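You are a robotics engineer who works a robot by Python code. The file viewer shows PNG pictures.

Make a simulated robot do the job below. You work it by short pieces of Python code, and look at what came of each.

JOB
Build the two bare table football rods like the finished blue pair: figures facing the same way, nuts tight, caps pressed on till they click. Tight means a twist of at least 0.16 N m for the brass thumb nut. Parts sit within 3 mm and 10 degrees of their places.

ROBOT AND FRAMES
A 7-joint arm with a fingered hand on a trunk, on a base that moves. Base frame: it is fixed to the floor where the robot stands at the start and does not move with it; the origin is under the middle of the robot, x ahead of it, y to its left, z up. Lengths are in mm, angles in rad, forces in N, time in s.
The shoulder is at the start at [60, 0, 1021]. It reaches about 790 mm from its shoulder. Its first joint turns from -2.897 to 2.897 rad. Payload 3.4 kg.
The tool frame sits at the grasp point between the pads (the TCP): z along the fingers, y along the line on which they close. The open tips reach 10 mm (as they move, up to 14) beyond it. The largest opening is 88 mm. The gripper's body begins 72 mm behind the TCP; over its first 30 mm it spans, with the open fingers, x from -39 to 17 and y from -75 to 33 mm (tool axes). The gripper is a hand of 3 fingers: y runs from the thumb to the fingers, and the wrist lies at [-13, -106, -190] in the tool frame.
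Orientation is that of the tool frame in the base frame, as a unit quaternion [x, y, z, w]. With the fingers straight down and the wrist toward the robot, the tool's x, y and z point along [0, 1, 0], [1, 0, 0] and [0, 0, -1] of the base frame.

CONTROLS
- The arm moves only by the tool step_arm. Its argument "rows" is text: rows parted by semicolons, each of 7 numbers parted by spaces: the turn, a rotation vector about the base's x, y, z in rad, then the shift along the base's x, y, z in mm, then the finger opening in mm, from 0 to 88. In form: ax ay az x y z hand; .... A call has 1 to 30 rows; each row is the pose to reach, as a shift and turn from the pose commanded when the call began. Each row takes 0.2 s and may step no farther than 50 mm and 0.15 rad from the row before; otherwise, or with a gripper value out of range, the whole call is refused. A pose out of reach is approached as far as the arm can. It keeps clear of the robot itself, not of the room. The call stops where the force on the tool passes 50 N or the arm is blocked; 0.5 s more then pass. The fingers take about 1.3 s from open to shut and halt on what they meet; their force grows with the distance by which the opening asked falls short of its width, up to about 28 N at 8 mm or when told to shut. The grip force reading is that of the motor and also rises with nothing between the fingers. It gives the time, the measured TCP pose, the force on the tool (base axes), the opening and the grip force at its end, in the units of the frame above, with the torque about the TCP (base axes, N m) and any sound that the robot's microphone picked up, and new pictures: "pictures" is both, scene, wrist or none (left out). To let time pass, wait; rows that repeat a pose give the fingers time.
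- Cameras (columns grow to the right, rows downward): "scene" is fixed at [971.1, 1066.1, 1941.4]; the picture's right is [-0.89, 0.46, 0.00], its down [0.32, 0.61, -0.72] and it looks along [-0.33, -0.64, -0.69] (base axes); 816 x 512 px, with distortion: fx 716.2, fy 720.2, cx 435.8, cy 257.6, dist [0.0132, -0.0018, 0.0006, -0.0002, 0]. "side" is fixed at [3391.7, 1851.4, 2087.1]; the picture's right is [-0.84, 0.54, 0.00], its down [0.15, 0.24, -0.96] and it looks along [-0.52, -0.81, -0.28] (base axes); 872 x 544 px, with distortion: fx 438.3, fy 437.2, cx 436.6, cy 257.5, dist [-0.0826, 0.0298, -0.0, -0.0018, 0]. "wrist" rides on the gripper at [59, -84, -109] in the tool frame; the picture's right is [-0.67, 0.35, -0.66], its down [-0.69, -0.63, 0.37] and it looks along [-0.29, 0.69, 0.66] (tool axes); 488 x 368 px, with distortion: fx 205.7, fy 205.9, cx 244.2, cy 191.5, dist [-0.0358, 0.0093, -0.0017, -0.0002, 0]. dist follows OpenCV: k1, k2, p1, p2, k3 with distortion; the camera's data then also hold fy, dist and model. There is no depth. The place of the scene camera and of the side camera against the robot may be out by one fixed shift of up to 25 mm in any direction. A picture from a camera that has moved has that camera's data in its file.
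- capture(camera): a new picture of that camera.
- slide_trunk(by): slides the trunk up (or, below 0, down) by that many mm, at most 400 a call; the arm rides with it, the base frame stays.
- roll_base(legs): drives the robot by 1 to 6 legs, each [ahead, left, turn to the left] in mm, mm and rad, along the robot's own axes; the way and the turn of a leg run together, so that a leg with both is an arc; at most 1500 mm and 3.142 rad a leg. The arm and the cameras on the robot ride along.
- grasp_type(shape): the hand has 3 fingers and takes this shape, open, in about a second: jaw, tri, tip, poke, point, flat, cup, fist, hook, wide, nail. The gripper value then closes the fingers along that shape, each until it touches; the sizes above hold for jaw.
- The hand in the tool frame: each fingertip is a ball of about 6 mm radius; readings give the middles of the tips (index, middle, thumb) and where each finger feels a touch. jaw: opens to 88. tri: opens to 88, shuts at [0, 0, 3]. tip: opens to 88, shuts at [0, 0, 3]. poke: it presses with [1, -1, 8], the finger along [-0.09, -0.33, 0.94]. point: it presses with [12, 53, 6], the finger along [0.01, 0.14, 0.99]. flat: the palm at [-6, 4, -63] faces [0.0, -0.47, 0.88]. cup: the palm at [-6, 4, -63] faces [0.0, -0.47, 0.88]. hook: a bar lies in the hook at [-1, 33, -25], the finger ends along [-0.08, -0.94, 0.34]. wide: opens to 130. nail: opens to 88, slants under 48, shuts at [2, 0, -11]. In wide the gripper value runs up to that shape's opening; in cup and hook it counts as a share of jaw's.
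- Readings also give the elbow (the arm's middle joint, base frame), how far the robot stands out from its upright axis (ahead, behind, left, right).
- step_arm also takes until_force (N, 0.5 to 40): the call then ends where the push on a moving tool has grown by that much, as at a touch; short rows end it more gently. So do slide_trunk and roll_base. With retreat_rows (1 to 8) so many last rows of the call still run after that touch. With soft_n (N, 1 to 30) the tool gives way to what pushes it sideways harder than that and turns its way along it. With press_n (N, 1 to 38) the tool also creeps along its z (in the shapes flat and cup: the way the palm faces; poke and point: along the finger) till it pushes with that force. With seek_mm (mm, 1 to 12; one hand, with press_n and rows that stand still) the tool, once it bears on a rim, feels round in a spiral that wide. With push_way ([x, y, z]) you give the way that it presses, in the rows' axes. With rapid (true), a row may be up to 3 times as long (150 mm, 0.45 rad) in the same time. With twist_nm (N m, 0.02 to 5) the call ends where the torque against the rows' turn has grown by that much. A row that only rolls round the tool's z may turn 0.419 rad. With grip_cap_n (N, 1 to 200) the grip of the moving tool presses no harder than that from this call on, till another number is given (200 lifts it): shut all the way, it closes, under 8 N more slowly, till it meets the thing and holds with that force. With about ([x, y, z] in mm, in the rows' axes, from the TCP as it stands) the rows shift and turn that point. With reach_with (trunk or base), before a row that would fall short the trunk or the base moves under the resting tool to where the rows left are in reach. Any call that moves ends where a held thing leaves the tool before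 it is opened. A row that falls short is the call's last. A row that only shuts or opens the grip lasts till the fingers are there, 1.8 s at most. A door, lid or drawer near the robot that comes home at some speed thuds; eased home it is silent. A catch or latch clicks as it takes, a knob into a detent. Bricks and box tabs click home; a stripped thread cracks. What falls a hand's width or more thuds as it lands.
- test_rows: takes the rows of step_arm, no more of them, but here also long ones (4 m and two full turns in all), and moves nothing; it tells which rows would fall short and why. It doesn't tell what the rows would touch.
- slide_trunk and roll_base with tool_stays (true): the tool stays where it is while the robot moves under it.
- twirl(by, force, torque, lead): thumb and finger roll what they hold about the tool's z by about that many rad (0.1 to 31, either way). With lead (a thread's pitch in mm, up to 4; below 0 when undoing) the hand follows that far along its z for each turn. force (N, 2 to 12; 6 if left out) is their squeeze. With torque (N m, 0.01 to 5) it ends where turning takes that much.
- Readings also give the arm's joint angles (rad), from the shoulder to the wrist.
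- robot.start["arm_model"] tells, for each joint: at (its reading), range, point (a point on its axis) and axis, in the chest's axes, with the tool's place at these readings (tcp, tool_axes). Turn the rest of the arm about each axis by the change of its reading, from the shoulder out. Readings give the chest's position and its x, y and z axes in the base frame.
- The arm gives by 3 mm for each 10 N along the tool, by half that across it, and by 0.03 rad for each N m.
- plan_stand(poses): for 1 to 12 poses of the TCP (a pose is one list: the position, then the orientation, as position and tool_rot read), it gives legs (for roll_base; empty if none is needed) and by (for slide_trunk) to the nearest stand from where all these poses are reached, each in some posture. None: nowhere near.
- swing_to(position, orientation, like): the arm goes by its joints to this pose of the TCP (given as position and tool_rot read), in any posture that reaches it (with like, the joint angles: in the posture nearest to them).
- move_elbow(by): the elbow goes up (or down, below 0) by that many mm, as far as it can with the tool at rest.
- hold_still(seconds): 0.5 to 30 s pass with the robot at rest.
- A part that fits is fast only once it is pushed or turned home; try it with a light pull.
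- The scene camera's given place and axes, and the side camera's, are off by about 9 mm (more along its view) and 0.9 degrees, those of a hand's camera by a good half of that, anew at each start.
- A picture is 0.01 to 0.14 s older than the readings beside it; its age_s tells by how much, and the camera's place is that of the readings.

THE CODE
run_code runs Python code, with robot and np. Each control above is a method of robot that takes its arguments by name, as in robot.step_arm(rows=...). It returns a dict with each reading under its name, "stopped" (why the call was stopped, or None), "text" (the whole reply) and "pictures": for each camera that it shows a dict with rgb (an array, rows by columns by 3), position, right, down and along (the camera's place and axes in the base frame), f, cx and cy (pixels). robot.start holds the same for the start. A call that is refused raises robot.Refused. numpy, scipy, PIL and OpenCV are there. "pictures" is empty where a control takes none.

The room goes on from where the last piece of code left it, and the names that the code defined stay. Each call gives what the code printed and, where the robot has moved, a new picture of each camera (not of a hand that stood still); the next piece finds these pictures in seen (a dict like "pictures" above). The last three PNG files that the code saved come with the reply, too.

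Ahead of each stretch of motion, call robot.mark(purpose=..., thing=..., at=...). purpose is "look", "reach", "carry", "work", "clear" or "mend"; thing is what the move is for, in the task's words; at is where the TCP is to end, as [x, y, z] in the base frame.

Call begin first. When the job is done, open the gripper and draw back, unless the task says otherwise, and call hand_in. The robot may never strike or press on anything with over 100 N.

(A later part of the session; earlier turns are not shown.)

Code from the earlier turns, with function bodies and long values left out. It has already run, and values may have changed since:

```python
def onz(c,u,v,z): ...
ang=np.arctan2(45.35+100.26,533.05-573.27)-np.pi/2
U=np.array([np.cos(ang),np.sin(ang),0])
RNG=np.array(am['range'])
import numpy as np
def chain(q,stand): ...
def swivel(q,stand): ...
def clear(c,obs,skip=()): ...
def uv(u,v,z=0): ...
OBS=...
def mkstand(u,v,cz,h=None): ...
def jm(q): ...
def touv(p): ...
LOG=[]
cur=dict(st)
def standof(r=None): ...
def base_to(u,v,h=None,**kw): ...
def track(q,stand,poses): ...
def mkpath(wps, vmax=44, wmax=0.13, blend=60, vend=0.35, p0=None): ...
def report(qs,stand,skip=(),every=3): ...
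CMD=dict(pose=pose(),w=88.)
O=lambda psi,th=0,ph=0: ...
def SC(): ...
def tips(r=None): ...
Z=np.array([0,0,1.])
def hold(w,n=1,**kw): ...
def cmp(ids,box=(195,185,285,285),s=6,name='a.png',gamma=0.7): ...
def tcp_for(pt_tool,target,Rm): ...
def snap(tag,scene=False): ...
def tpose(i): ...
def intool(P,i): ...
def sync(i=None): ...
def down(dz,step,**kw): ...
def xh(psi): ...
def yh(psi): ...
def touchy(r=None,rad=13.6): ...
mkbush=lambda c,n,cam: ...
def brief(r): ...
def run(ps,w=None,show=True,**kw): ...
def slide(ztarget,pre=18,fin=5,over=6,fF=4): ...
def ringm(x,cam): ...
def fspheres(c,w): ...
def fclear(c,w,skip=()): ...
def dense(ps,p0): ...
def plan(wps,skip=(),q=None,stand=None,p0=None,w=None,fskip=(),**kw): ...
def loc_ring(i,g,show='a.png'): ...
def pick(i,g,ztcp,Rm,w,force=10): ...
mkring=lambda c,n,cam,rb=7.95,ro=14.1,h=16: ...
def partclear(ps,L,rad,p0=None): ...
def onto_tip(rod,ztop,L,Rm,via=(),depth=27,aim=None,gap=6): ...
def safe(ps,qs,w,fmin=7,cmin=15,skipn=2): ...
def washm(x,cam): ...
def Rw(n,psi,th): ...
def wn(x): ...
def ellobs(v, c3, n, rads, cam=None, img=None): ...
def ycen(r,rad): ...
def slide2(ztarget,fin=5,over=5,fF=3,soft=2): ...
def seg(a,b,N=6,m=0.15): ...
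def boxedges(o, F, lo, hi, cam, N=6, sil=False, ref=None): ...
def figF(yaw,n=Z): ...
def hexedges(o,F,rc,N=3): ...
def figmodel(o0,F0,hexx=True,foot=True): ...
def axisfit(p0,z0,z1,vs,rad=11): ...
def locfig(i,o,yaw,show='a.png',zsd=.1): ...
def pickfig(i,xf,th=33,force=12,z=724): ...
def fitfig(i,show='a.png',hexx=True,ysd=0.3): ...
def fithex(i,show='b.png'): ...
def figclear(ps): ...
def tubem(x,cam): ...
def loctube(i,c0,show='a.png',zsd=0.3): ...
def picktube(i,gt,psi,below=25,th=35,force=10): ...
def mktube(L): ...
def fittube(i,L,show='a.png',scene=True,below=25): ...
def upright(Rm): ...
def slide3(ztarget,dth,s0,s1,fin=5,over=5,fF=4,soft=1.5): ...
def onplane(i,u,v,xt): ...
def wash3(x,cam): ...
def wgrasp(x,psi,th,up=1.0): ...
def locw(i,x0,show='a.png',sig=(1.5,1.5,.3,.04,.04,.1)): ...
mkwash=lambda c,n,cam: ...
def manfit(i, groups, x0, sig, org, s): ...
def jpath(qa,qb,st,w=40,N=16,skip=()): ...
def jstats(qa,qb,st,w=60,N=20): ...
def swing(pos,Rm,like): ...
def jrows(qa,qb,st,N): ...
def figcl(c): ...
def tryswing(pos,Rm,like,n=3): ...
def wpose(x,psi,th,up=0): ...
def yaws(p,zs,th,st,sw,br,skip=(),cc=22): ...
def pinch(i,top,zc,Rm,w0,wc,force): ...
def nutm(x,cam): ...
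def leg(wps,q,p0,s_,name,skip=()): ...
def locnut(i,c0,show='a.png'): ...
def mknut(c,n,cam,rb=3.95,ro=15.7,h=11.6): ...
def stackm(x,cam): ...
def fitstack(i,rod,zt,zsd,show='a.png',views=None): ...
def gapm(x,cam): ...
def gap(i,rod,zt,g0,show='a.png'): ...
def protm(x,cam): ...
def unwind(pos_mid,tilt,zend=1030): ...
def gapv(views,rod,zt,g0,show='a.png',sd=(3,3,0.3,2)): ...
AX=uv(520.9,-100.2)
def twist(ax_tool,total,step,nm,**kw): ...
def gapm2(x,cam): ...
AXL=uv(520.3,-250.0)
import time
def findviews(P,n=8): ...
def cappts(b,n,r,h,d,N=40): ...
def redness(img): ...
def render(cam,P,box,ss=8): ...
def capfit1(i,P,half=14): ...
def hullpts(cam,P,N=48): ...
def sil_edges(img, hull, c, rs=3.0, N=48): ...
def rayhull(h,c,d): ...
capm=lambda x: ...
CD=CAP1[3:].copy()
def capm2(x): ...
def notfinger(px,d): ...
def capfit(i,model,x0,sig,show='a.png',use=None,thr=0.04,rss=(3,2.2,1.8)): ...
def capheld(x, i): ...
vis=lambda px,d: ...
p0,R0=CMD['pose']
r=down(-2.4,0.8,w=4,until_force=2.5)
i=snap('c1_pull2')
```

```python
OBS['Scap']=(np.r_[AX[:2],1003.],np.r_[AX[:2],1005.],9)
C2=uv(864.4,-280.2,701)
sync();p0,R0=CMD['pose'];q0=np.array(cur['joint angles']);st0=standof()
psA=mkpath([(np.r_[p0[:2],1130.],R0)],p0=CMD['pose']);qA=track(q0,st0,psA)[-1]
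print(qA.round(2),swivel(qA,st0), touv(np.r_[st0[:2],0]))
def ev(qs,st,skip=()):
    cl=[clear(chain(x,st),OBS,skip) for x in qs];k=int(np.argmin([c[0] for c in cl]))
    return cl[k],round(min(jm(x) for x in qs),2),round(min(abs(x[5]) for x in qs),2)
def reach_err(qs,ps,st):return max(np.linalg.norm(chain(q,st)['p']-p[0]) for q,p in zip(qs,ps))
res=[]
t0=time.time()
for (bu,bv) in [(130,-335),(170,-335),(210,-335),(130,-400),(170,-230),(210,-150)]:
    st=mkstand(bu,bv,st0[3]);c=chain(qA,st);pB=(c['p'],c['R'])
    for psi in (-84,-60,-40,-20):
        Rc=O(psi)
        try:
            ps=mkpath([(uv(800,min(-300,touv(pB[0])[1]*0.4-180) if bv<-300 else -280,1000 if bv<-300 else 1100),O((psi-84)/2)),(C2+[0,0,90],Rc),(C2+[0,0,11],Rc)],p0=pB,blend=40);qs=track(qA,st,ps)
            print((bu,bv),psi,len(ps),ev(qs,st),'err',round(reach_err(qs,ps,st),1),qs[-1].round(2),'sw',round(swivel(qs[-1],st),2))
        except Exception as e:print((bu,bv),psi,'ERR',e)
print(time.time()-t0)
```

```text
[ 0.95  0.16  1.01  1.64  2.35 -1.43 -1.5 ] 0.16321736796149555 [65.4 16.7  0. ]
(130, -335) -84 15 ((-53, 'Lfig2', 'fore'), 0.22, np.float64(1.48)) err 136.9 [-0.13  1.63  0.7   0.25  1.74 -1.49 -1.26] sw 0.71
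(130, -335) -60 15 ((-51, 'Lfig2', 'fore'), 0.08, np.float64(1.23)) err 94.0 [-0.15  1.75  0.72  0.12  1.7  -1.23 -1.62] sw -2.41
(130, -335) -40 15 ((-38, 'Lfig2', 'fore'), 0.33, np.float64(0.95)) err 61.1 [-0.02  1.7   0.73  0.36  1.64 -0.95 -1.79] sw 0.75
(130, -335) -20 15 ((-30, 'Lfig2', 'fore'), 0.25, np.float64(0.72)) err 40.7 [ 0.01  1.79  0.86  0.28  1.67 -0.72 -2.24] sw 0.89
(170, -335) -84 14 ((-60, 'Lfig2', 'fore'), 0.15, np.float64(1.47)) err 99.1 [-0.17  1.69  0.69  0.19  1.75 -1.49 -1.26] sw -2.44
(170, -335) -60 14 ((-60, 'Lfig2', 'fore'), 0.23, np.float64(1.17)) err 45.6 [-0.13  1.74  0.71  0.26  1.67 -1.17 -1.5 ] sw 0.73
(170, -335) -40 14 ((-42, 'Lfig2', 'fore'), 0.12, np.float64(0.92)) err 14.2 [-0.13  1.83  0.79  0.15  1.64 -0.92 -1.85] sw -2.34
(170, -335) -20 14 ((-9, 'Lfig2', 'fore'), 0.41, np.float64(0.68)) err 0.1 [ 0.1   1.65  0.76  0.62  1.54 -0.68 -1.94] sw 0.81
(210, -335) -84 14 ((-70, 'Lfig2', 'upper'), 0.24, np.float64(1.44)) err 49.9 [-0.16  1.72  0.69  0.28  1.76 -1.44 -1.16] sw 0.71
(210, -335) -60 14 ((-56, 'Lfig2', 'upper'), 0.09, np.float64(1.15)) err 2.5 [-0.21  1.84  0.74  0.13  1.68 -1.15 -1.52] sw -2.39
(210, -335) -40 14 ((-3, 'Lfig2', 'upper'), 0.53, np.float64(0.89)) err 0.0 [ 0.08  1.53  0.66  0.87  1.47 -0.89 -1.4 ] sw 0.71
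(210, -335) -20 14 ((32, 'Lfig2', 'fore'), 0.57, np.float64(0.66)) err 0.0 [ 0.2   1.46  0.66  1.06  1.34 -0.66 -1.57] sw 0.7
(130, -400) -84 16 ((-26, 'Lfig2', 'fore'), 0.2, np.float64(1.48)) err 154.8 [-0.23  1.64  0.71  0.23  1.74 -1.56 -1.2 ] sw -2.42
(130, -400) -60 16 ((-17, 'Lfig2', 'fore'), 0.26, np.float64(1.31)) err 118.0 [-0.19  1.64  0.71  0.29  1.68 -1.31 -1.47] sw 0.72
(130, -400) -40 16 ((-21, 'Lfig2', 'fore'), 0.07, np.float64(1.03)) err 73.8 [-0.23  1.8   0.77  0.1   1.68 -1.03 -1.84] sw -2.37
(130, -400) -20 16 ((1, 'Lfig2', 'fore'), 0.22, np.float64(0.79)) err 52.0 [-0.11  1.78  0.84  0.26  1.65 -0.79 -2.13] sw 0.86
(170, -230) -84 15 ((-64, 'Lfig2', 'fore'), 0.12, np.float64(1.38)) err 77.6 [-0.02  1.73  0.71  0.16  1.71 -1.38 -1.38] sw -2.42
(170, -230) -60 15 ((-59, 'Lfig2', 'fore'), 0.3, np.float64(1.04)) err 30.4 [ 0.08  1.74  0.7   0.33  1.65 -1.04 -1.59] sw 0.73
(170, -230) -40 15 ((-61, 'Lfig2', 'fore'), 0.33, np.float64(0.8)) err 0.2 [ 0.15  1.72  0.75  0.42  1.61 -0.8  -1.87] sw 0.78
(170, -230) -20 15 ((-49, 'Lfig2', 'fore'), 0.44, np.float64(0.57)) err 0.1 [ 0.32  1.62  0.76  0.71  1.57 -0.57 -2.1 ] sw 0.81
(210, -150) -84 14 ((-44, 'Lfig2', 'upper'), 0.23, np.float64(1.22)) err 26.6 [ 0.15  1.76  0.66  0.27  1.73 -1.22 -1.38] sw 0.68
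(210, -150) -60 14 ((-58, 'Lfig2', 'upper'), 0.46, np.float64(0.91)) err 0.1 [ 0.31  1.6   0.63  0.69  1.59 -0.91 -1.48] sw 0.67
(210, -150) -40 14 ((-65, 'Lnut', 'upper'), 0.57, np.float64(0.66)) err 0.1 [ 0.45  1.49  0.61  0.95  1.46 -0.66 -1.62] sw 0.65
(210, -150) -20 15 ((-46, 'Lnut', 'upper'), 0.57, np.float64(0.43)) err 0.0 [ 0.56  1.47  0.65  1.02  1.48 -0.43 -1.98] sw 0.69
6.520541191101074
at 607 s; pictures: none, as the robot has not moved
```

```python
for (bu,bv) in [(205,-335),(225,-335)]:
    st=mkstand(bu,bv,st0[3]);c=chain(qA,st);pB=(c['p'],c['R']);print('B',touv(pB[0]))
    for psi in (-25,-15,-5):
        Rc=O(psi)
        ps=mkpath([(uv(800,-360,1000),O((psi-84)/2+10)),(C2+[0,0,90],Rc),(C2+[0,0,11],Rc)],p0=pB,blend=40);qs=track(qA,st,ps)
        print((bu,bv),psi,len(ps),ev(qs,st),'err',round(reach_err(qs,ps,st),1),qs[-1].round(2),'sw',round(swivel(qs[-1],st),2))
        for pl in (-25,-50,-70,-90):
            Rl=O(pl);a=np.r_[AXL[:2],1117.]
            ps2=mkpath([(C2+[0,0,70],Rc),(uv(760,-300,1040),O((psi*2+pl)/3)),(uv(600,-265,1150),O((psi+3*pl)/4)),(a+[0,0,16],Rl),(a,Rl),(a-[0,0,22],Rl)],p0=ps[-1],blend=40);qs2=track(qs[-1],st,ps2)
            print('      L',pl,len(ps2),ev(qs2,st),'err',round(reach_err(qs2,ps2,st),1),qs2[-1].round(2),'sw',round(swivel(qs2[-1],st),2))
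```

```text
B [ 659.8 -452.1 1130. ]
(205, -335) -25 14 ((20, 'Lfig2', 'fore'), 0.56, np.float64(0.71)) err 0.0 [ 0.16  1.49  0.65  0.99  1.4  -0.71 -1.55] sw 0.7
      L -25 17 ((31, 'Lfig2', 'fore'), -0.11, np.float64(0.73)) err 0.1 [ 1.77  0.7   2.66  2.37  2.18 -1.39 -1.56] sw 0.45
      L -50 17 ((31, 'Lfig2', 'fore'), -0.29, np.float64(0.73)) err 0.0 [ 0.55 -0.8   0.87  2.24  3.15 -1.16 -2.04] sw -0.8
      L -70 17 ((31, 'Lfig2', 'fore'), -0.17, np.float64(0.73)) err 0.1 [ 0.64 -0.65  1.01  2.12  3.04 -1.35 -1.63] sw -0.7
      L -90 17 ((32, 'Lfig2', 'fore'), -0.05, np.float64(0.74)) err 0.1 [ 0.7  -0.4   1.14  2.    2.91 -1.57 -1.18] sw -0.44
(205, -335) -15 15 ((34, 'Lfig2', 'fore'), 0.55, np.float64(0.59)) err 0.0 [ 0.22  1.47  0.66  1.05  1.36 -0.59 -1.67] sw 0.7
      L -25 17 ((45, 'Lfig2', 'fore'), -0.13, np.float64(0.62)) err 0.0 [ 1.81  0.69  2.69  2.37  2.2  -1.38 -1.57] sw 0.42
      L -50 17 ((45, 'Lfig2', 'fore'), -0.01, np.float64(0.62)) err 0.0 [ 1.65  0.51  2.56  2.24  2.26 -1.59 -1.17] sw 0.36
      L -70 17 ((45, 'Lfig2', 'fore'), -0.2, np.float64(0.62)) err 0.0 [ 0.68 -0.69  1.02  2.12  3.07 -1.35 -1.66] sw -0.74
      L -90 18 ((45, 'Lfig2', 'fore'), -0.07, np.float64(0.61)) err 0.0 [ 0.73 -0.43  1.16  2.    2.93 -1.56 -1.2 ] sw -0.48
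(205, -335) -5 16 ((46, 'Lfig2', 'fore'), 0.54, np.float64(0.48)) err 0.0 [ 0.28  1.46  0.68  1.08  1.37 -0.48 -1.86] sw 0.73
      L -25 17 ((51, 'L', 'hand'), -0.15, np.float64(0.5)) err 0.1 [ 1.85  0.68  2.71  2.37  2.21 -1.36 -1.58] sw 0.39
      L -50 17 ((51, 'L', 'hand'), -0.05, np.float64(0.5)) err 0.0 [ 1.7   0.5   2.6   2.24  2.28 -1.57 -1.19] sw 0.33
      L -70 17 ((51, 'L', 'hand'), -0.24, np.float64(0.5)) err 0.1 [ 0.71 -0.73  1.03  2.12  3.11 -1.35 -1.7 ] sw -0.79
      L -90 18 ((51, 'L', 'hand'), -0.1, np.float64(0.5)) err 0.1 [ 0.78 -0.48  1.17  2.    2.97 -1.56 -1.24] sw -0.53
B [ 679.8 -452.1 1130. ]
(225, -335) -25 14 ((40, 'Lfig2', 'fore'), 0.55, np.float64(0.71)) err 0.0 [ 0.19  1.42  0.63  1.15  1.33 -0.71 -1.41] sw 0.67
      L -25 17 ((51, 'Lfig2', 'fore'), -0.19, np.float64(0.73)) err 0.1 [ 1.79  0.75  2.74  2.42  2.22 -1.44 -1.53] sw 0.42
      L -50 17 ((51, 'Lfig2', 'fore'), -0.32, np.float64(0.73)) err 0.1 [ 0.49 -0.88  0.82  2.29  3.18 -1.2  -2.06] sw -0.87
      L -70 17 ((51, 'Lfig2', 'fore'), -0.23, np.float64(0.73)) err 0.1 [ 0.6  -0.75  0.96  2.17  3.09 -1.38 -1.68] sw -0.79
      L -90 17 ((51, 'Lfig2', 'fore'), -0.14, np.float64(0.73)) err 0.1 [ 0.67 -0.54  1.08  2.05  3.   -1.57 -1.26] sw -0.59
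(225, -335) -15 15 ((51, 'Lfig2', 'fore'), 0.54, np.float64(0.59)) err 0.0 [ 0.25  1.4   0.63  1.2   1.26 -0.59 -1.52] sw 0.67
      L -25 17 ((51, 'L', 'hand'), -0.22, np.float64(0.61)) err 0.1 [ 1.84  0.74  2.77  2.42  2.24 -1.41 -1.55] sw 0.38
      L -50 17 ((51, 'L', 'hand'), -0.36, np.float64(0.61)) err 0.2 [ 0.53 -0.91  0.84  2.29  3.22 -1.2  -2.1 ] sw -0.92
      L -70 17 ((51, 'L', 'hand'), -0.26, np.float64(0.61)) err 0.0 [ 0.63 -0.78  0.97  2.17  3.12 -1.38 -1.71] sw -0.83
      L -90 18 ((51, 'L', 'hand'), -0.17, np.float64(0.61)) err 0.1 [ 0.71 -0.58  1.1   2.05  3.03 -1.57 -1.3 ] sw -0.64
(225, -335) -5 16 ((63, 'Lfig2', 'fore'), 0.54, np.float64(0.47)) err 0.0 [ 0.3   1.4   0.65  1.23  1.24 -0.47 -1.68] sw 0.69
      L -25 17 ((51, 'L', 'hand'), -0.24, np.float64(0.49)) err 0.1 [ 1.89  0.72  2.8   2.42  2.26 -1.39 -1.57] sw 0.35
      L -50 17 ((51, 'L', 'hand'), -0.14, np.float64(0.49)) err 0.1 [ 1.75  0.54  2.7   2.29  2.31 -1.6  -1.16] sw 0.3
      L -70 17 ((51, 'L', 'hand'), -0.3, np.float64(0.49)) err 0.1 [ 0.67 -0.82  0.98  2.17  3.16 -1.38 -1.76] sw -0.89
      L -90 18 ((51, 'L', 'hand'), -0.2, np.float64(0.49)) err 0.0 [ 0.75 -0.63  1.11  2.05  3.07 -1.56 -1.34] sw -0.7
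at 607 s; pictures: none, as the robot has not moved
```

```python
bu,bv=212,-335
st=mkstand(bu,bv,st0[3]);c=chain(qA,st);pB=(c['p'],c['R']);psi=-20;Rc=O(psi)
ps=mkpath([(uv(800,-360,1000),O(-42)),(C2+[0,0,90],Rc),(C2+[0,0,11],Rc)],p0=pB,blend=40);qs=track(qA,st,ps)
print(len(ps),ev(qs,st),qs[-1].round(2))
a=np.r_[AXL[:2],1117.]
for pl in (-100,-110,-120,-135):
    Rl=O(pl)
    ps2=mkpath([(C2+[0,0,70],Rc),(uv(760,-300,1020),O(-55)),(uv(610,-265,1145),O(pl+10)),(a+[0,0,14],Rl),(a,Rl),(a-[0,0,22],Rl)],p0=ps[-1],blend=40);qs2=track(qs[-1],st,ps2)
    print('  same stand L',pl,len(ps2),ev(qs2,st),'err',round(reach_err(qs2,ps2,st),1),qs2[-1].round(2),'sw',round(swivel(qs2[-1],st),2),'maxdq',np.abs(np.diff(qs2,axis=0)).max().round(2))
for pl in (-30,-50,-70,-84):
  for ub in (20,70):
    Rl=O(pl);m=uv(521+(bu-ub)+25,-255,1135)
    ps2=mkpath([(C2+[0,0,70],Rc),(m,Rl)],p0=ps[-1],blend=40);qs2=track(qs[-1],st,ps2)
    st2=mkstand(ub,bv,st0[3]);c=chain(qs2[-1],st2)
    ps3=mkpath([(a+[0,0,10],Rl),(a,Rl),(a-[0,0,22],Rl)],p0=(c['p'],c['R']),blend=10);qs3=track(qs2[-1],st2,ps3)
    print('  back to',ub,'L',pl,len(ps2),ev(qs2,st),ev(qs3,st2),qs3[-1].round(2),'sw',round(swivel(qs3[-1],st2),2))
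print(RNG)
```

```text
15 ((34, 'Lfig2', 'fore'), 0.55, np.float64(0.65)) [ 0.2   1.45  0.64  1.08  1.35 -0.65 -1.55]
  same stand L -100 17 ((45, 'Lfig2', 'fore'), 0.02, np.float64(0.67)) err 0.1 [ 0.58 -0.23  1.11  1.96  2.84 -1.69 -0.9 ] sw -0.25 maxdq 0.21
  same stand L -110 18 ((45, 'Lfig2', 'fore'), 0.03, np.float64(0.67)) err 0.0 [ 0.53 -0.09  1.09  1.91  2.82 -1.79 -0.67] sw -0.09 maxdq 0.2
  same stand L -120 20 ((45, 'Lfig2', 'fore'), -0.01, np.float64(0.67)) err 0.1 [ 0.47  0.01  1.04  1.86  2.84 -1.86 -0.48] sw 0.01 maxdq 0.18
  same stand L -135 22 ((45, 'Lfig2', 'fore'), -0.11, np.float64(0.67)) err 0.1 [ 0.42  0.09  0.96  1.8   2.92 -1.92 -0.23] sw 0.09 maxdq 0.17
  back to 20 L -30 12 ((45, 'Lfig2', 'fore'), 0.68, np.float64(0.67)) ((51, 'L', 'hand'), 0.62, np.float64(1.09)) [ 0.82  0.27  1.34  1.76  2.22 -1.09 -1.8 ] sw 0.31
  back to 70 L -30 12 ((45, 'Lfig2', 'fore'), 0.41, np.float64(0.67)) ((51, 'L', 'hand'), 0.54, np.float64(1.1)) [ 1.46  0.24  2.01  1.96  2.25 -1.1  -1.75] sw 0.26
  back to 20 L -50 12 ((45, 'Lfig2', 'fore'), 0.5, np.float64(0.67)) ((51, 'L', 'hand'), 0.53, np.float64(1.39)) [ 0.51  0.38  1.14  1.62  2.13 -1.39 -1.46] sw 0.39
  back to 70 L -50 12 ((45, 'Lfig2', 'fore'), 0.59, np.float64(0.67)) ((51, 'L', 'hand'), 0.47, np.float64(1.26)) [ 0.78  0.1   1.31  1.83  2.36 -1.26 -1.51] sw 0.11
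  back to 20 L -70 12 ((45, 'Lfig2', 'fore'), 0.22, np.float64(0.67)) ((51, 'L', 'hand'), 0.25, np.float64(1.67)) [ 0.29  0.52  1.01  1.43  2.1  -1.67 -1.19] sw 0.48
  back to 70 L -70 12 ((45, 'Lfig2', 'fore'), 0.29, np.float64(0.67)) ((51, 'L', 'hand'), 0.33, np.float64(1.6)) [ 0.45  0.32  1.12  1.66  2.25 -1.6  -1.15] sw 0.33
  back to 20 L -84 12 ((45, 'Lfig2', 'fore'), 0.04, np.float64(0.67)) ((51, 'L', 'hand'), 0.08, np.float64(1.85)) [ 0.18  0.62  0.95  1.28  2.11 -1.85 -1.02] sw 0.54
  back to 70 L -84 12 ((45, 'Lfig2', 'fore'), 0.11, np.float64(0.67)) ((51, 'L', 'hand'), 0.14, np.float64(1.78)) [ 0.32  0.43  1.03  1.54  2.25 -1.78 -0.94] sw 0.41
[[-2.86234  2.86234]
 [-1.46608  2.05949]
 [-2.56563  2.56563]
 [ 0.03491  2.56563]
 [-2.86234  2.86234]
 [-2.00713  2.00713]
 [-3.00197  3.00197]]
at 607 s; pictures: none, as the robot has not moved
```

```python
sync();p0,R0=CMD['pose']
psA=mkpath([(np.r_[p0[:2],1045.],R0),(uv(560,-85,1132),O(-62))],p0=CMD['pose'],blend=25);qsA=track(q0,st0,psA);report(qsA,st0);qA=qsA[-1]
bu,bv=212,-333;b0=touv(np.r_[st0[:2],0])
cl=[(clear(chain(qA,mkstand(b0[0]+(bu-b0[0])*s,b0[1]+(bv-b0[1])*s,st0[3])),OBS),fclear(chain(qA,mkstand(b0[0]+(bu-b0[0])*s,b0[1]+(bv-b0[1])*s,st0[3])),36)) for s in np.linspace(0,1,30)]
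print(min(c[0] for c in cl),min(c[1] for c in cl));assert min(c[0][0] for c in cl)>40 and min(c[1][0] for c in cl)>30
robot.mark(purpose='clear',thing='red cap on the short rod',at=[float(v) for v in psA[-1][0]])
r=hold(34,grip_cap_n=10);brief(r);iSr=snap('c1_released')
r=run(psA,w=34);brief(r);iSu=snap('c1_up',True)
cmp([iSr],box=(170,185,280,275),s=7,name='b.png')
if not r['stopped']:
    pB=chain(np.array(cur['joint angles']),mkstand(bu,bv,standof()[3]))['p']
    robot.mark(purpose='reach',thing='second red cap',at=[float(v) for v in pB])
    r=base_to(bu,bv);sync();print(touv(np.r_[cur['robot x, y, heading'][:2],0]),cur['robot x, y, heading'][2]-ang)
    i=snap('c2_base',True)
```

```text
rows 6 minclear (68, 'Scap', 'hand') at 0 jm 0.53 at 5 min|q6| 1.22 end q [ 0.99  0.19  1.07  1.62  2.34 -1.22 -1.8 ] sw 0.2 maxdq 0.15
(121, 'L', 'hand') (84, 'Lnut')
t 608.9 uv [ 521.2 -101.2 1006.5] F [0.0, -0.1, 0.3] w 34.8 0.0 q [ 0.86  0.33  0.94  1.9   2.15 -1.22 -1.18] sw 0.28 cz 1080.4 
   stop: - | sound: [] tips [[0.4, 22.8, 2.3], [-7.8, -1.9, -39.9], [0.2, -23.5, 2.9]] touch None
t 610.6 uv [ 560.5  -85.3 1132.4] F [-0.8, 0.3, 0.5] w 34.2 0.0 q [ 0.96  0.2   1.04  1.61  2.34 -1.23 -1.8 ] sw 0.2 cz 1080.4 
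   stop: - | sound: [] tips [[0.4, 22.8, 2.3], [-7.8, -1.9, -39.9], [0.2, -23.5, 2.9]] touch None
t 613.1 stop None uv [ 703.9 -435.  1131.7] F [-0.1, 0.4, 0.5] w 34.2 0.1 q [ 0.96  0.2   1.04  1.62  2.34 -1.23 -1.8 ] sw 0.2 cz 1080.8
[ 212.8 -339.5    0. ] 0.0005024342801651649
at 613 s; pictures: scene, wrist, side, b.png
```

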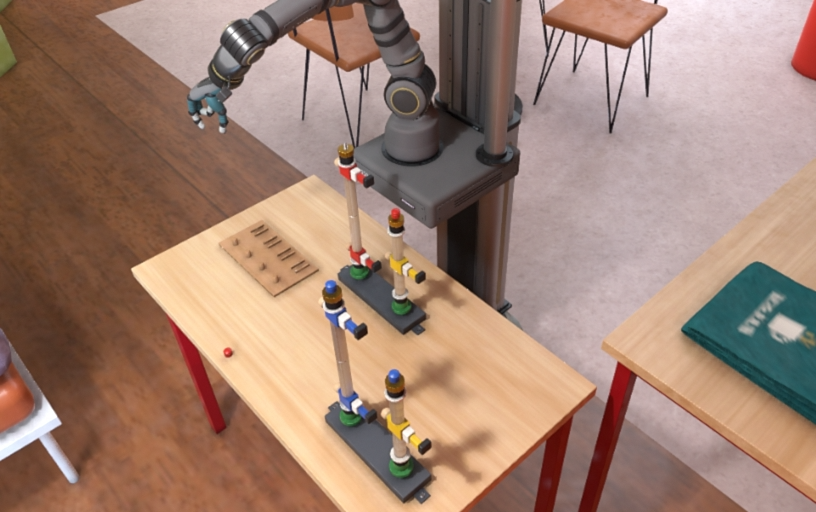

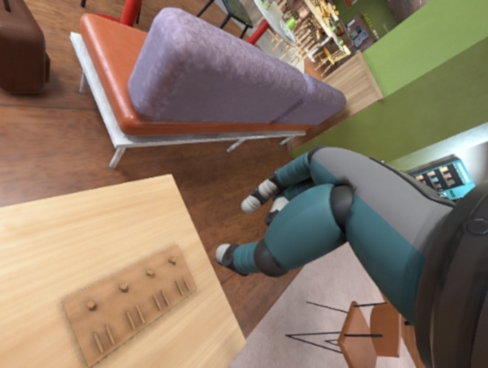

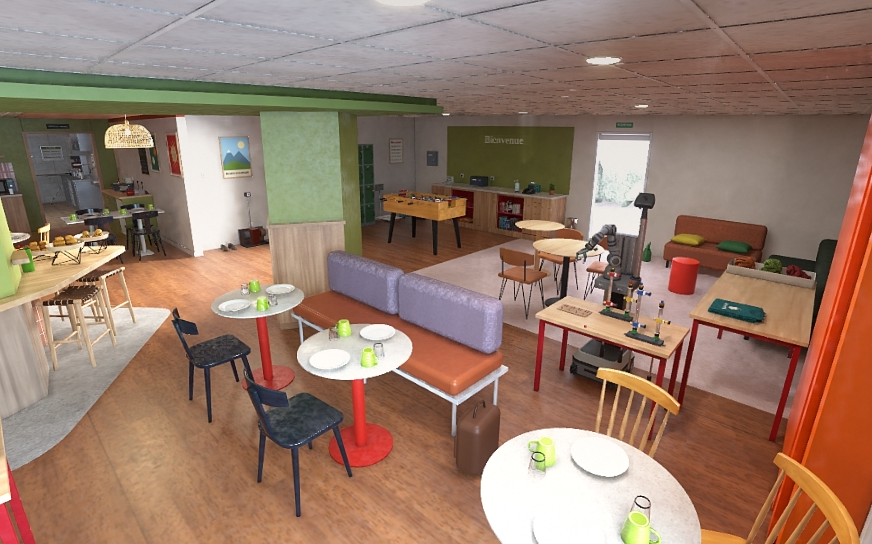

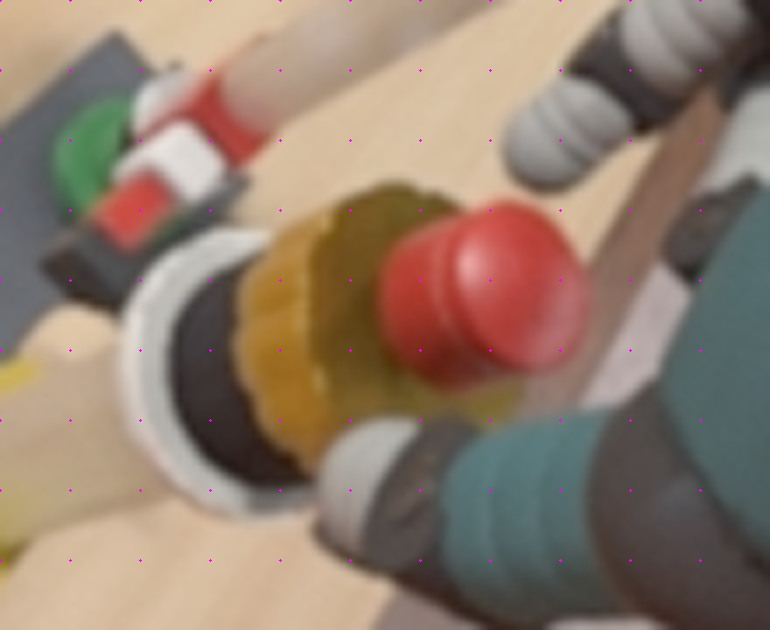

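```python
sync(i);Rc=O(-15)
h=tcp_for([0,-0.5,0],C2+[0,0,31],Rc)
wps=[(uv(810,-350,980),O(-33)),(h+[0,0,70],Rc),(h,Rc)]
ps,qs=plan(wps,w=34,blend=50)
stn=standof();print(ev(track(qs[-1],stn,[(h-[0,0,21],Rc)]),stn))
safe(ps,qs,34,fmin=20,cmin=35)
robot.mark(purpose='reach',thing='second red cap',at=[float(v) for v in h])
r=run(ps,w=34);brief(r);print(clear(chain(np.array(cur['joint angles']),standof()),OBS))
ih=snap('c2_hover',True)
x=capfit(ih,capm,np.r_[C2,CD],[3,3,.3,.2,.3,.3],rss=(5,3,2.2,1.8));print(touv(x[:3]),x[3:].round(2),'tcp',touv(tpose(ih)[0]),'cmd',touv(CMD['pose'][0]))
```

```text
rows 13 minclear (45, 'Lfig2', 'fore') at 12 jm 0.58 at 0 min|q6| 0.59 end q [ 0.23  1.38  0.63  1.14  1.39 -0.59 -1.64] sw 0.66 maxdq 0.11
   fingers (216, 'Lfig2') at 1 [219, 216, 220, 227, 237, 248, 261, 271, 279, 288, 287, 281, 278]
((35, 'Lfig2', 'fore'), 0.62, np.float64(0.57))
t 616.2 uv [ 865.1 -279.8  732.4] F [0.5, -0.4, 0.5] w 34.2 0.2 q [ 0.22  1.37  0.61  1.13  1.42 -0.58 -1.65] sw 0.63 cz 1082.3 
   stop: - | sound: [] tips [[0.4, 22.8, 2.3], [-7.8, -1.9, -39.9], [0.0, -23.5, 3.4]] touch None
(44, 'Lfig2', 'fore')
edges 45 rms px 0.55
[ 865.3 -278.8  701. ] [ 8.84 11.89  2.02] tcp [ 865.1 -280.5  732.5] cmd [ 864.9 -280.3  732. ]
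at 616 s; pictures: scene, wrist, side, a.png
```

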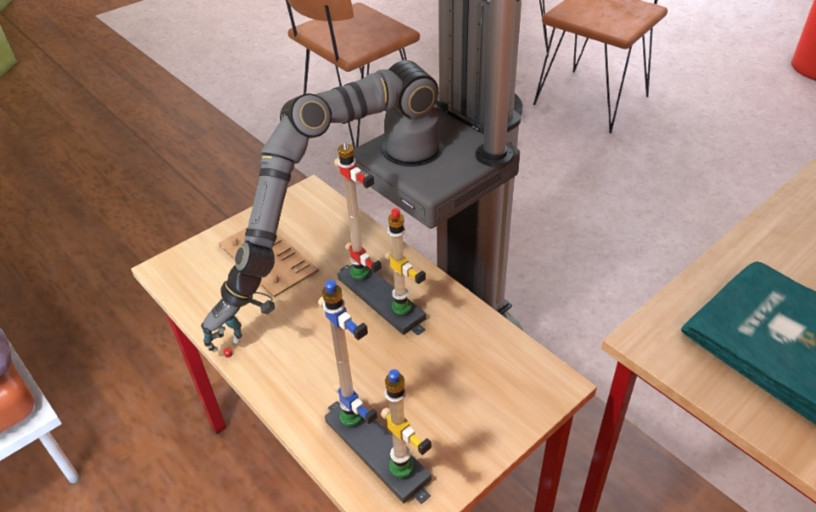

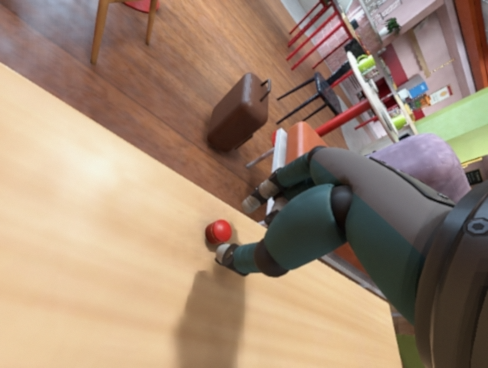

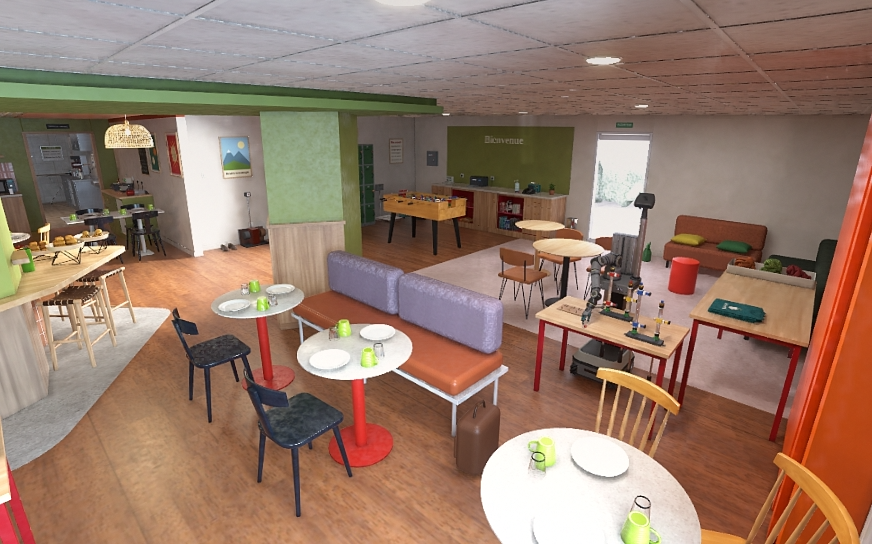

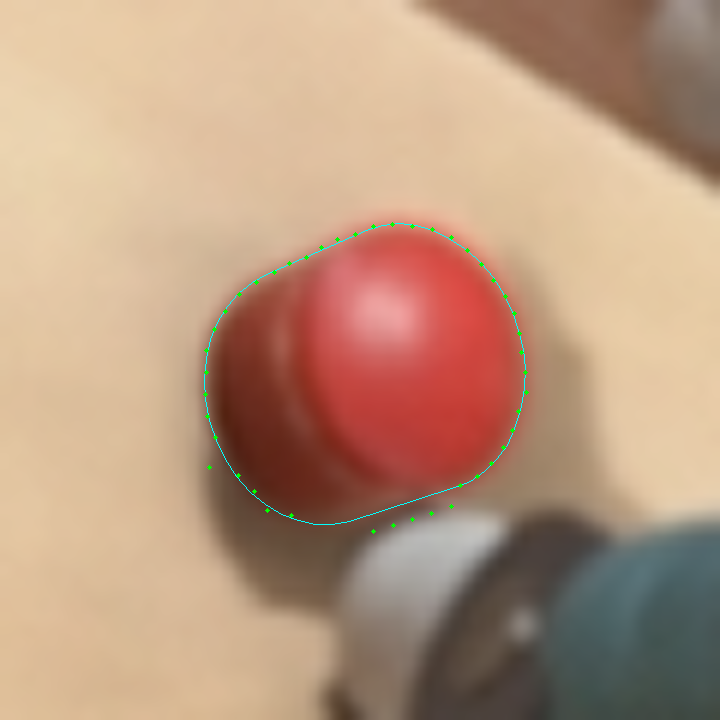

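```python
x=capfit(ih,capm,np.r_[x[:3],CD],[3,3,.2,.1,.2,.2],use=lambda px,d:d[1]<0.45);print(touv(x[:3]),x[3:].round(2))
CAP2=x.copy();sync(ih)
g=np.r_[CAP2[:2],708.8]-Rc@[0,-0.5,3]
robot.mark(purpose='reach',thing='second red cap',at=[float(v) for v in g])
ps=[(np.r_[g[:2],z],Rc) for z in (726.,720.,715.)]+[(g,Rc)]
r=run(ps,w=34,until_force=3);brief(r);print(clear(chain(np.array(cur['joint angles']),standof()),OBS))
i=snap('c2_down');x=capfit(i,capm,CAP2,[1.5,1.5,.3,.1,.2,.2],show='a.png',use=lambda px,d:d[1]<0.45);print(touv(x[:3]),x[3:].round(2),'in tool',intool(x[:3]+Z*7.5,i).round(1),'tips',touv(tips()[0]),touv(tips()[2]))
tags={l.get('tag'):k for k,l in enumerate(LOG)};cmp([tags['c1_down'],i],box=(200,195,280,275),s=8,name='b.png')
```

```text
edges 31 rms px 0.12
[ 865.3 -278.7  701. ] [ 8.71 12.06  2.04]
t 617.7 uv [ 866.2 -278.3  710.1] F [0.4, -0.2, -0.4] w 34.2 0.1 q [ 0.2   1.44  0.6   1.07  1.4  -0.55 -1.64] sw 0.63 cz 1082.3 
   stop: - | sound: [] tips [[0.4, 22.8, 2.3], [-7.8, -1.9, -39.9], [0.0, -23.5, 3.4]] touch None
(34, 'Lfig2', 'fore')
edges 26 rms px 0.11
[ 865.6 -277.7  701. ] [ 8.69 11.99  2.03] in tool [ 0.4 -0.9  2.4] tips [ 888.3 -283.7  707.7] [ 843.5 -272.2  706.8]
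at 618 s; pictures: scene, wrist, side, a.png, b.png
```

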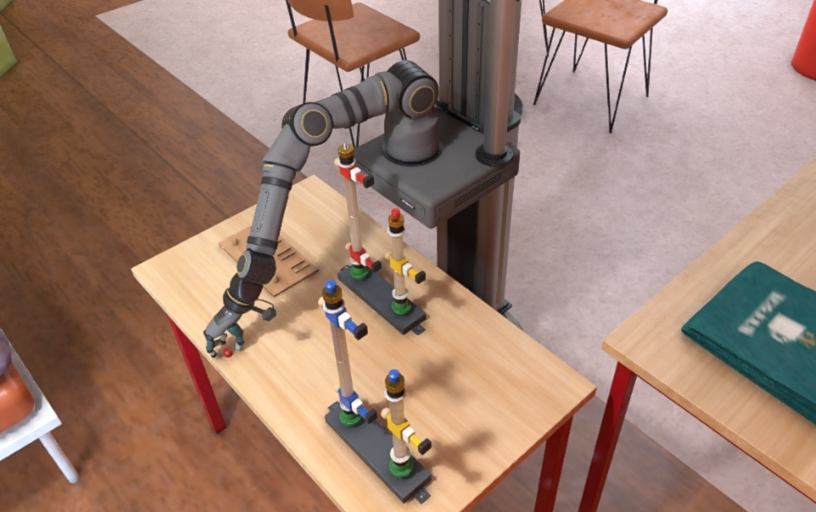

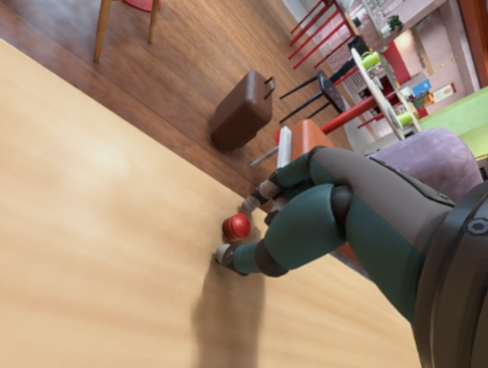

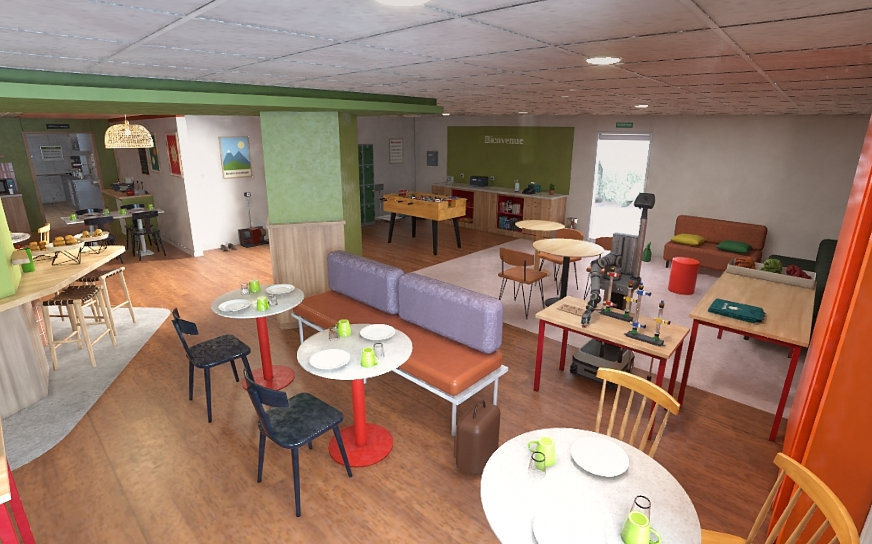

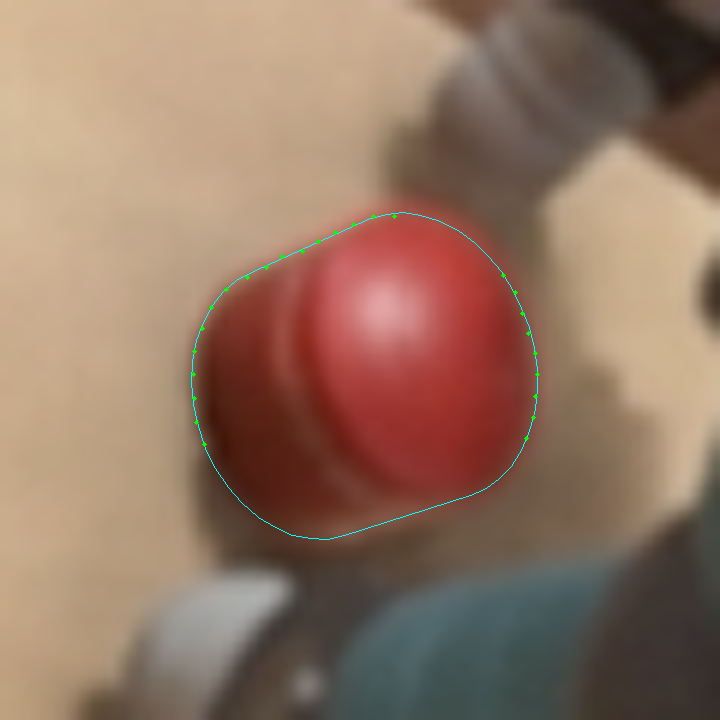

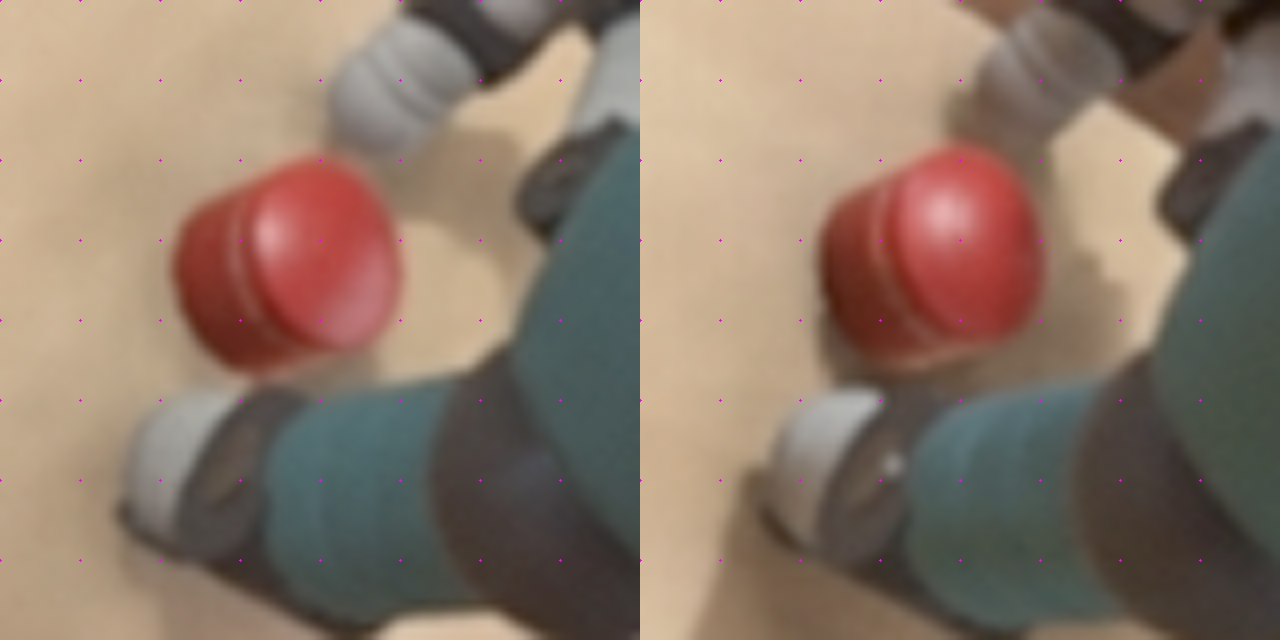

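```python
CAP2=x.copy()
r=hold(6,grip_cap_n=10);brief(r)
j=snap('c2_pinch')
x=capfit(j,lambda x:capheld(x,j),[0.1,-0.5,2.4,0,0],[1,.3,.5,.05,.05],use=vis,thr=0.02);print(x.round(2))
cmp([tags['c1_pinch'],j],box=(200,195,280,265),s=8,name='b.png')
# plan the carry
sync(j);p0,R0=CMD['pose'];stn=standof();b=touv(np.r_[stn[:2],0]);ub=35;Rl=O(-35)
a=tcp_for(np.array([0,-0.3,9.7]),np.r_[AXL[:2],1106.],Rl)
m=a+U*(b[0]-ub+22)+Z*22
ps,qs=plan([(p0+[0,0,60],R0),(m,Rl)],w=14,blend=50)
st2=mkstand(ub,b[1],stn[3]);c=chain(qs[-1],st2);print(touv(c['p']))
print(min(clear(chain(qs[-1],mkstand(u_,b[1],stn[3])),OBS) for u_ in np.linspace(b[0],ub,15)))
ps3=mkpath([(a+[0,0,10],Rl),(a,Rl),(a-[0,0,22],Rl)],p0=(c['p'],c['R']),blend=10);qs3=track(qs[-1],st2,ps3);print(ev(qs3,st2),qs3[-1].round(2))
```

```text
t 619.0 uv [ 866.2 -278.2  710.1] F [0.5, -0.3, 0.3] w 15.1 10.2 q [ 0.2   1.44  0.6   1.07  1.4  -0.55 -1.64] sw 0.63 cz 1082.3 
   stop: - | sound: [] tips [[0.0, 12.2, 2.9], [-6.9, -2.1, -45.3], [0.1, -12.5, 1.5]] touch [[0.1, 9.0, 1.9], None, [0.2, -8.4, 1.0]]
edges 22 rms px 0.21
[ 0.23 -0.17  1.42  0.04  0.01]
 rows 12 minclear (45, 'Lfig2', 'fore') at 0 jm 0.58 at 11 min|q6| 0.57 end q [ 0.65  0.26  1.17  1.59  2.28 -1.23 -1.84] sw 0.28 maxdq 0.14
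   fingers (172, 'Lnut') at 11 [286, 290, 277, 261, 245, 229, 211, 195, 182, 177, 173, 172]
[ 542.7 -251.5 1137.7]
(97, 'L', 'hand')
((50, 'L', 'hand'), 0.49, np.float64(1.07)) [ 0.74  0.15  1.21  1.8   2.33 -1.07 -1.76]
at 619 s; pictures: scene, wrist, side, a.png, b.png
```

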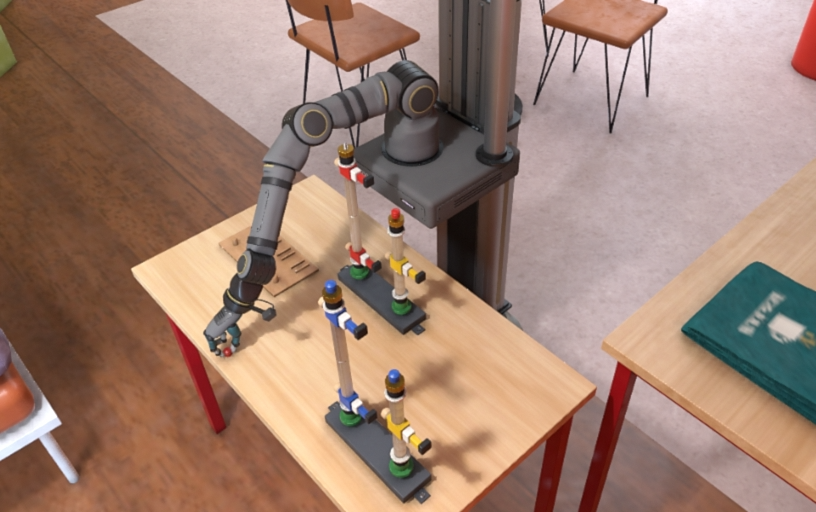

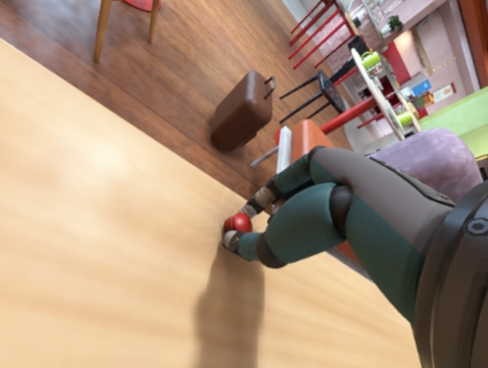

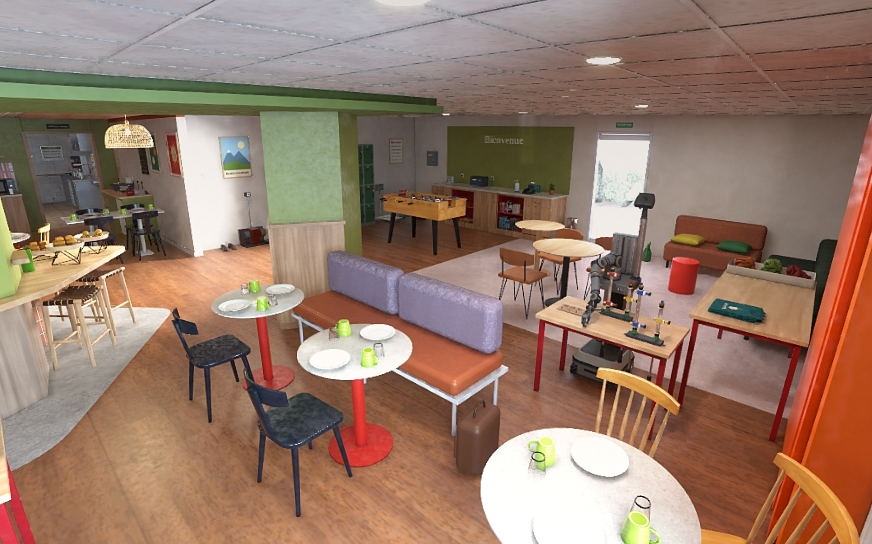

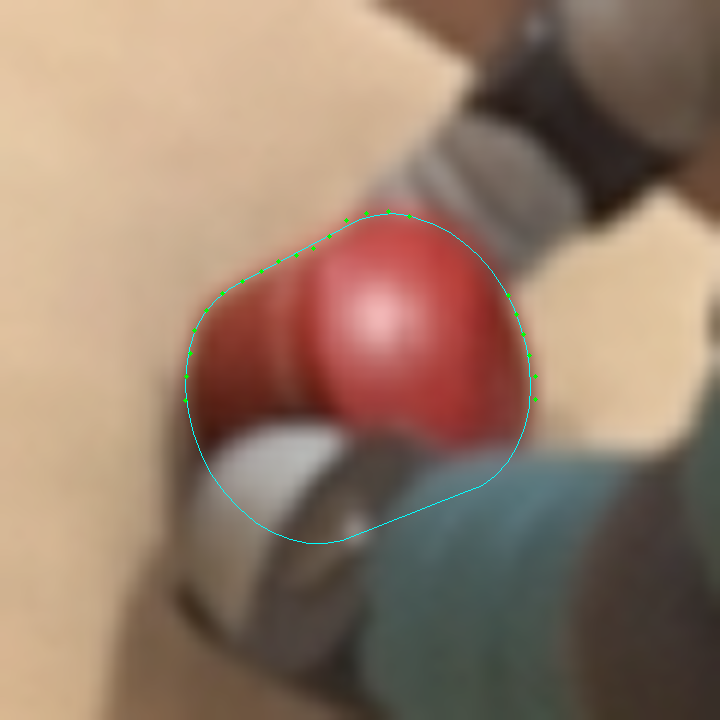

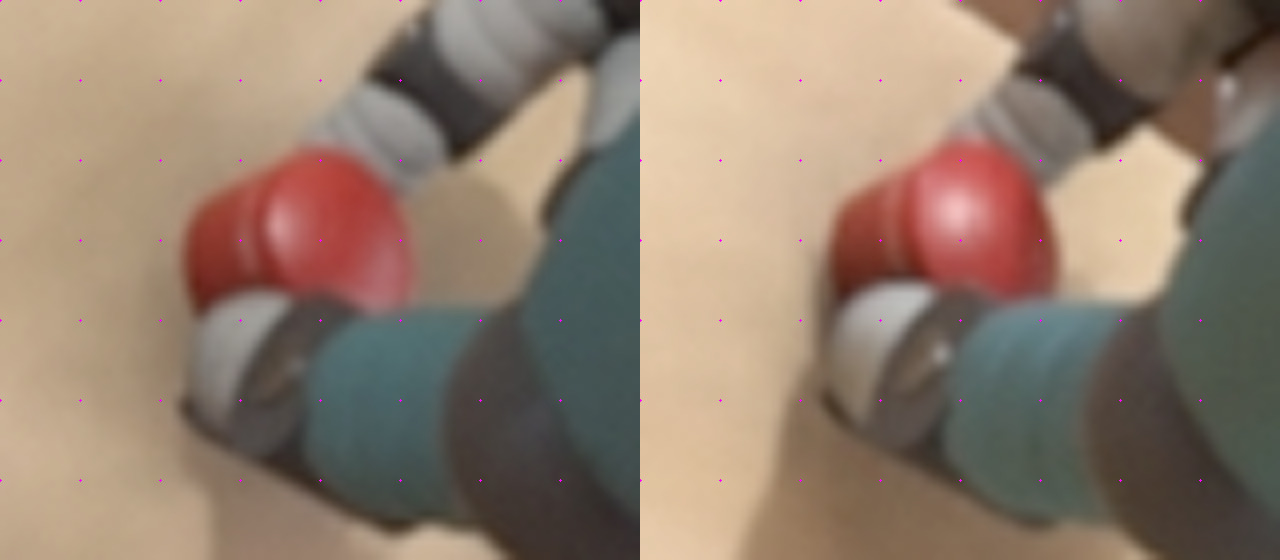

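```python
c=SC()
for nm,px in dict(chair1a=(303,120),chair1b=(359,148),chair1c=(421,122),tabfoot=(490,130),chair2a=(534,103),chair2b=(611,130),chair2c=(646,96)).items():
    print(nm,touv(onz(c,px[0],px[1],0)).round(0))
print(sorted({tuple(touv(np.r_[l['r']['robot x, y, heading'][:2],0])[:2].round(-1)) for l in LOG if l.get('r') and 'robot x, y, heading' in l['r']}))
```

```text
chair1a [ -369. -1875.     0.]
chair1b [ -418. -1503.     0.]
chair1c [ -772. -1463.    -0.]
tabfoot [ -963. -1183.     0.]
chair2a [-1296. -1195.     0.]
chair2b [-1378.  -783.     0.]
chair2c [-1754.  -844.     0.]
[(np.float64(0.0), np.float64(-0.0)), (np.float64(70.0), np.float64(-240.0)), (np.float64(70.0), np.float64(20.0)), (np.float64(190.0), np.float64(-330.0)), (np.float64(210.0), np.float64(-340.0)), (np.float64(210.0), np.float64(-330.0))]
at 619 s; pictures: none, as the robot has not moved
```

```python
RIM2=np.array([0.0,-0.25,9.0])
a=tcp_for(RIM2,np.r_[AXL[:2],1106.5],Rl)
robot.mark(purpose='carry',thing='second red cap to the long rod',at=[float(v) for v in a])
r=run(ps,w=6);brief(r)
ok=(not r['stopped']) and r['width']>8
if ok:
    r=base_to(ub,b[1]);ib=snap('c2_back');sync(ib);brief(r)
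    print(touv(np.r_[cur['robot x, y, heading'][:2],0]))
    xg=gap(ib,AXL,1069.7,2.5,show='a.png')
    x=capfit(ib,lambda x:capheld(x,ib),[0.1,-0.3,1.5,0,0],[1,.3,.5,.05,.05],use=vis,thr=0.015,show='b.png');print(x.round(2))
```

```text
t 622.8 uv [ 718.1 -251.  1137.7] F [-0.6, 0.3, 0.4] w 15.0 10.0 q [ 0.67  0.26  1.21  1.59  2.27 -1.24 -1.83] sw 0.3 cz 1081.6 
   stop: - | sound: [] tips [[1.3, 12.1, 3.1], [-6.9, -2.1, -49.9], [0.1, -12.5, 1.5]] touch [[0.5, 9.0, 2.6], None, [0.4, -7.9, 1.9]]
t 624.6 stop None uv [ 538.1 -244.8 1138.6] F [-0.2, 0.3, 0.0] w 15.0 10.1 q [ 0.67  0.26  1.21  1.59  2.27 -1.24 -1.83] sw 0.3 cz 1082.1
   stop: - | sound: [] tips [[1.3, 12.1, 3.1], [-6.9, -2.1, -49.9], [0.1, -12.5, 1.5]] touch [[-0.5, 8.8, 3.7], None, [-0.6, -7.3, 2.0]]
[  29.4 -328.9    0. ]
axis [ 520.5 -250.3 1069.8] gap 2.24 nut top in tool [-14.6 -12.   55.4]
edges 22 rms px 0.55
[0.33 0.23 0.6  0.05 0.02]
at 625 s; pictures: scene, wrist, side, a.png, b.png
```

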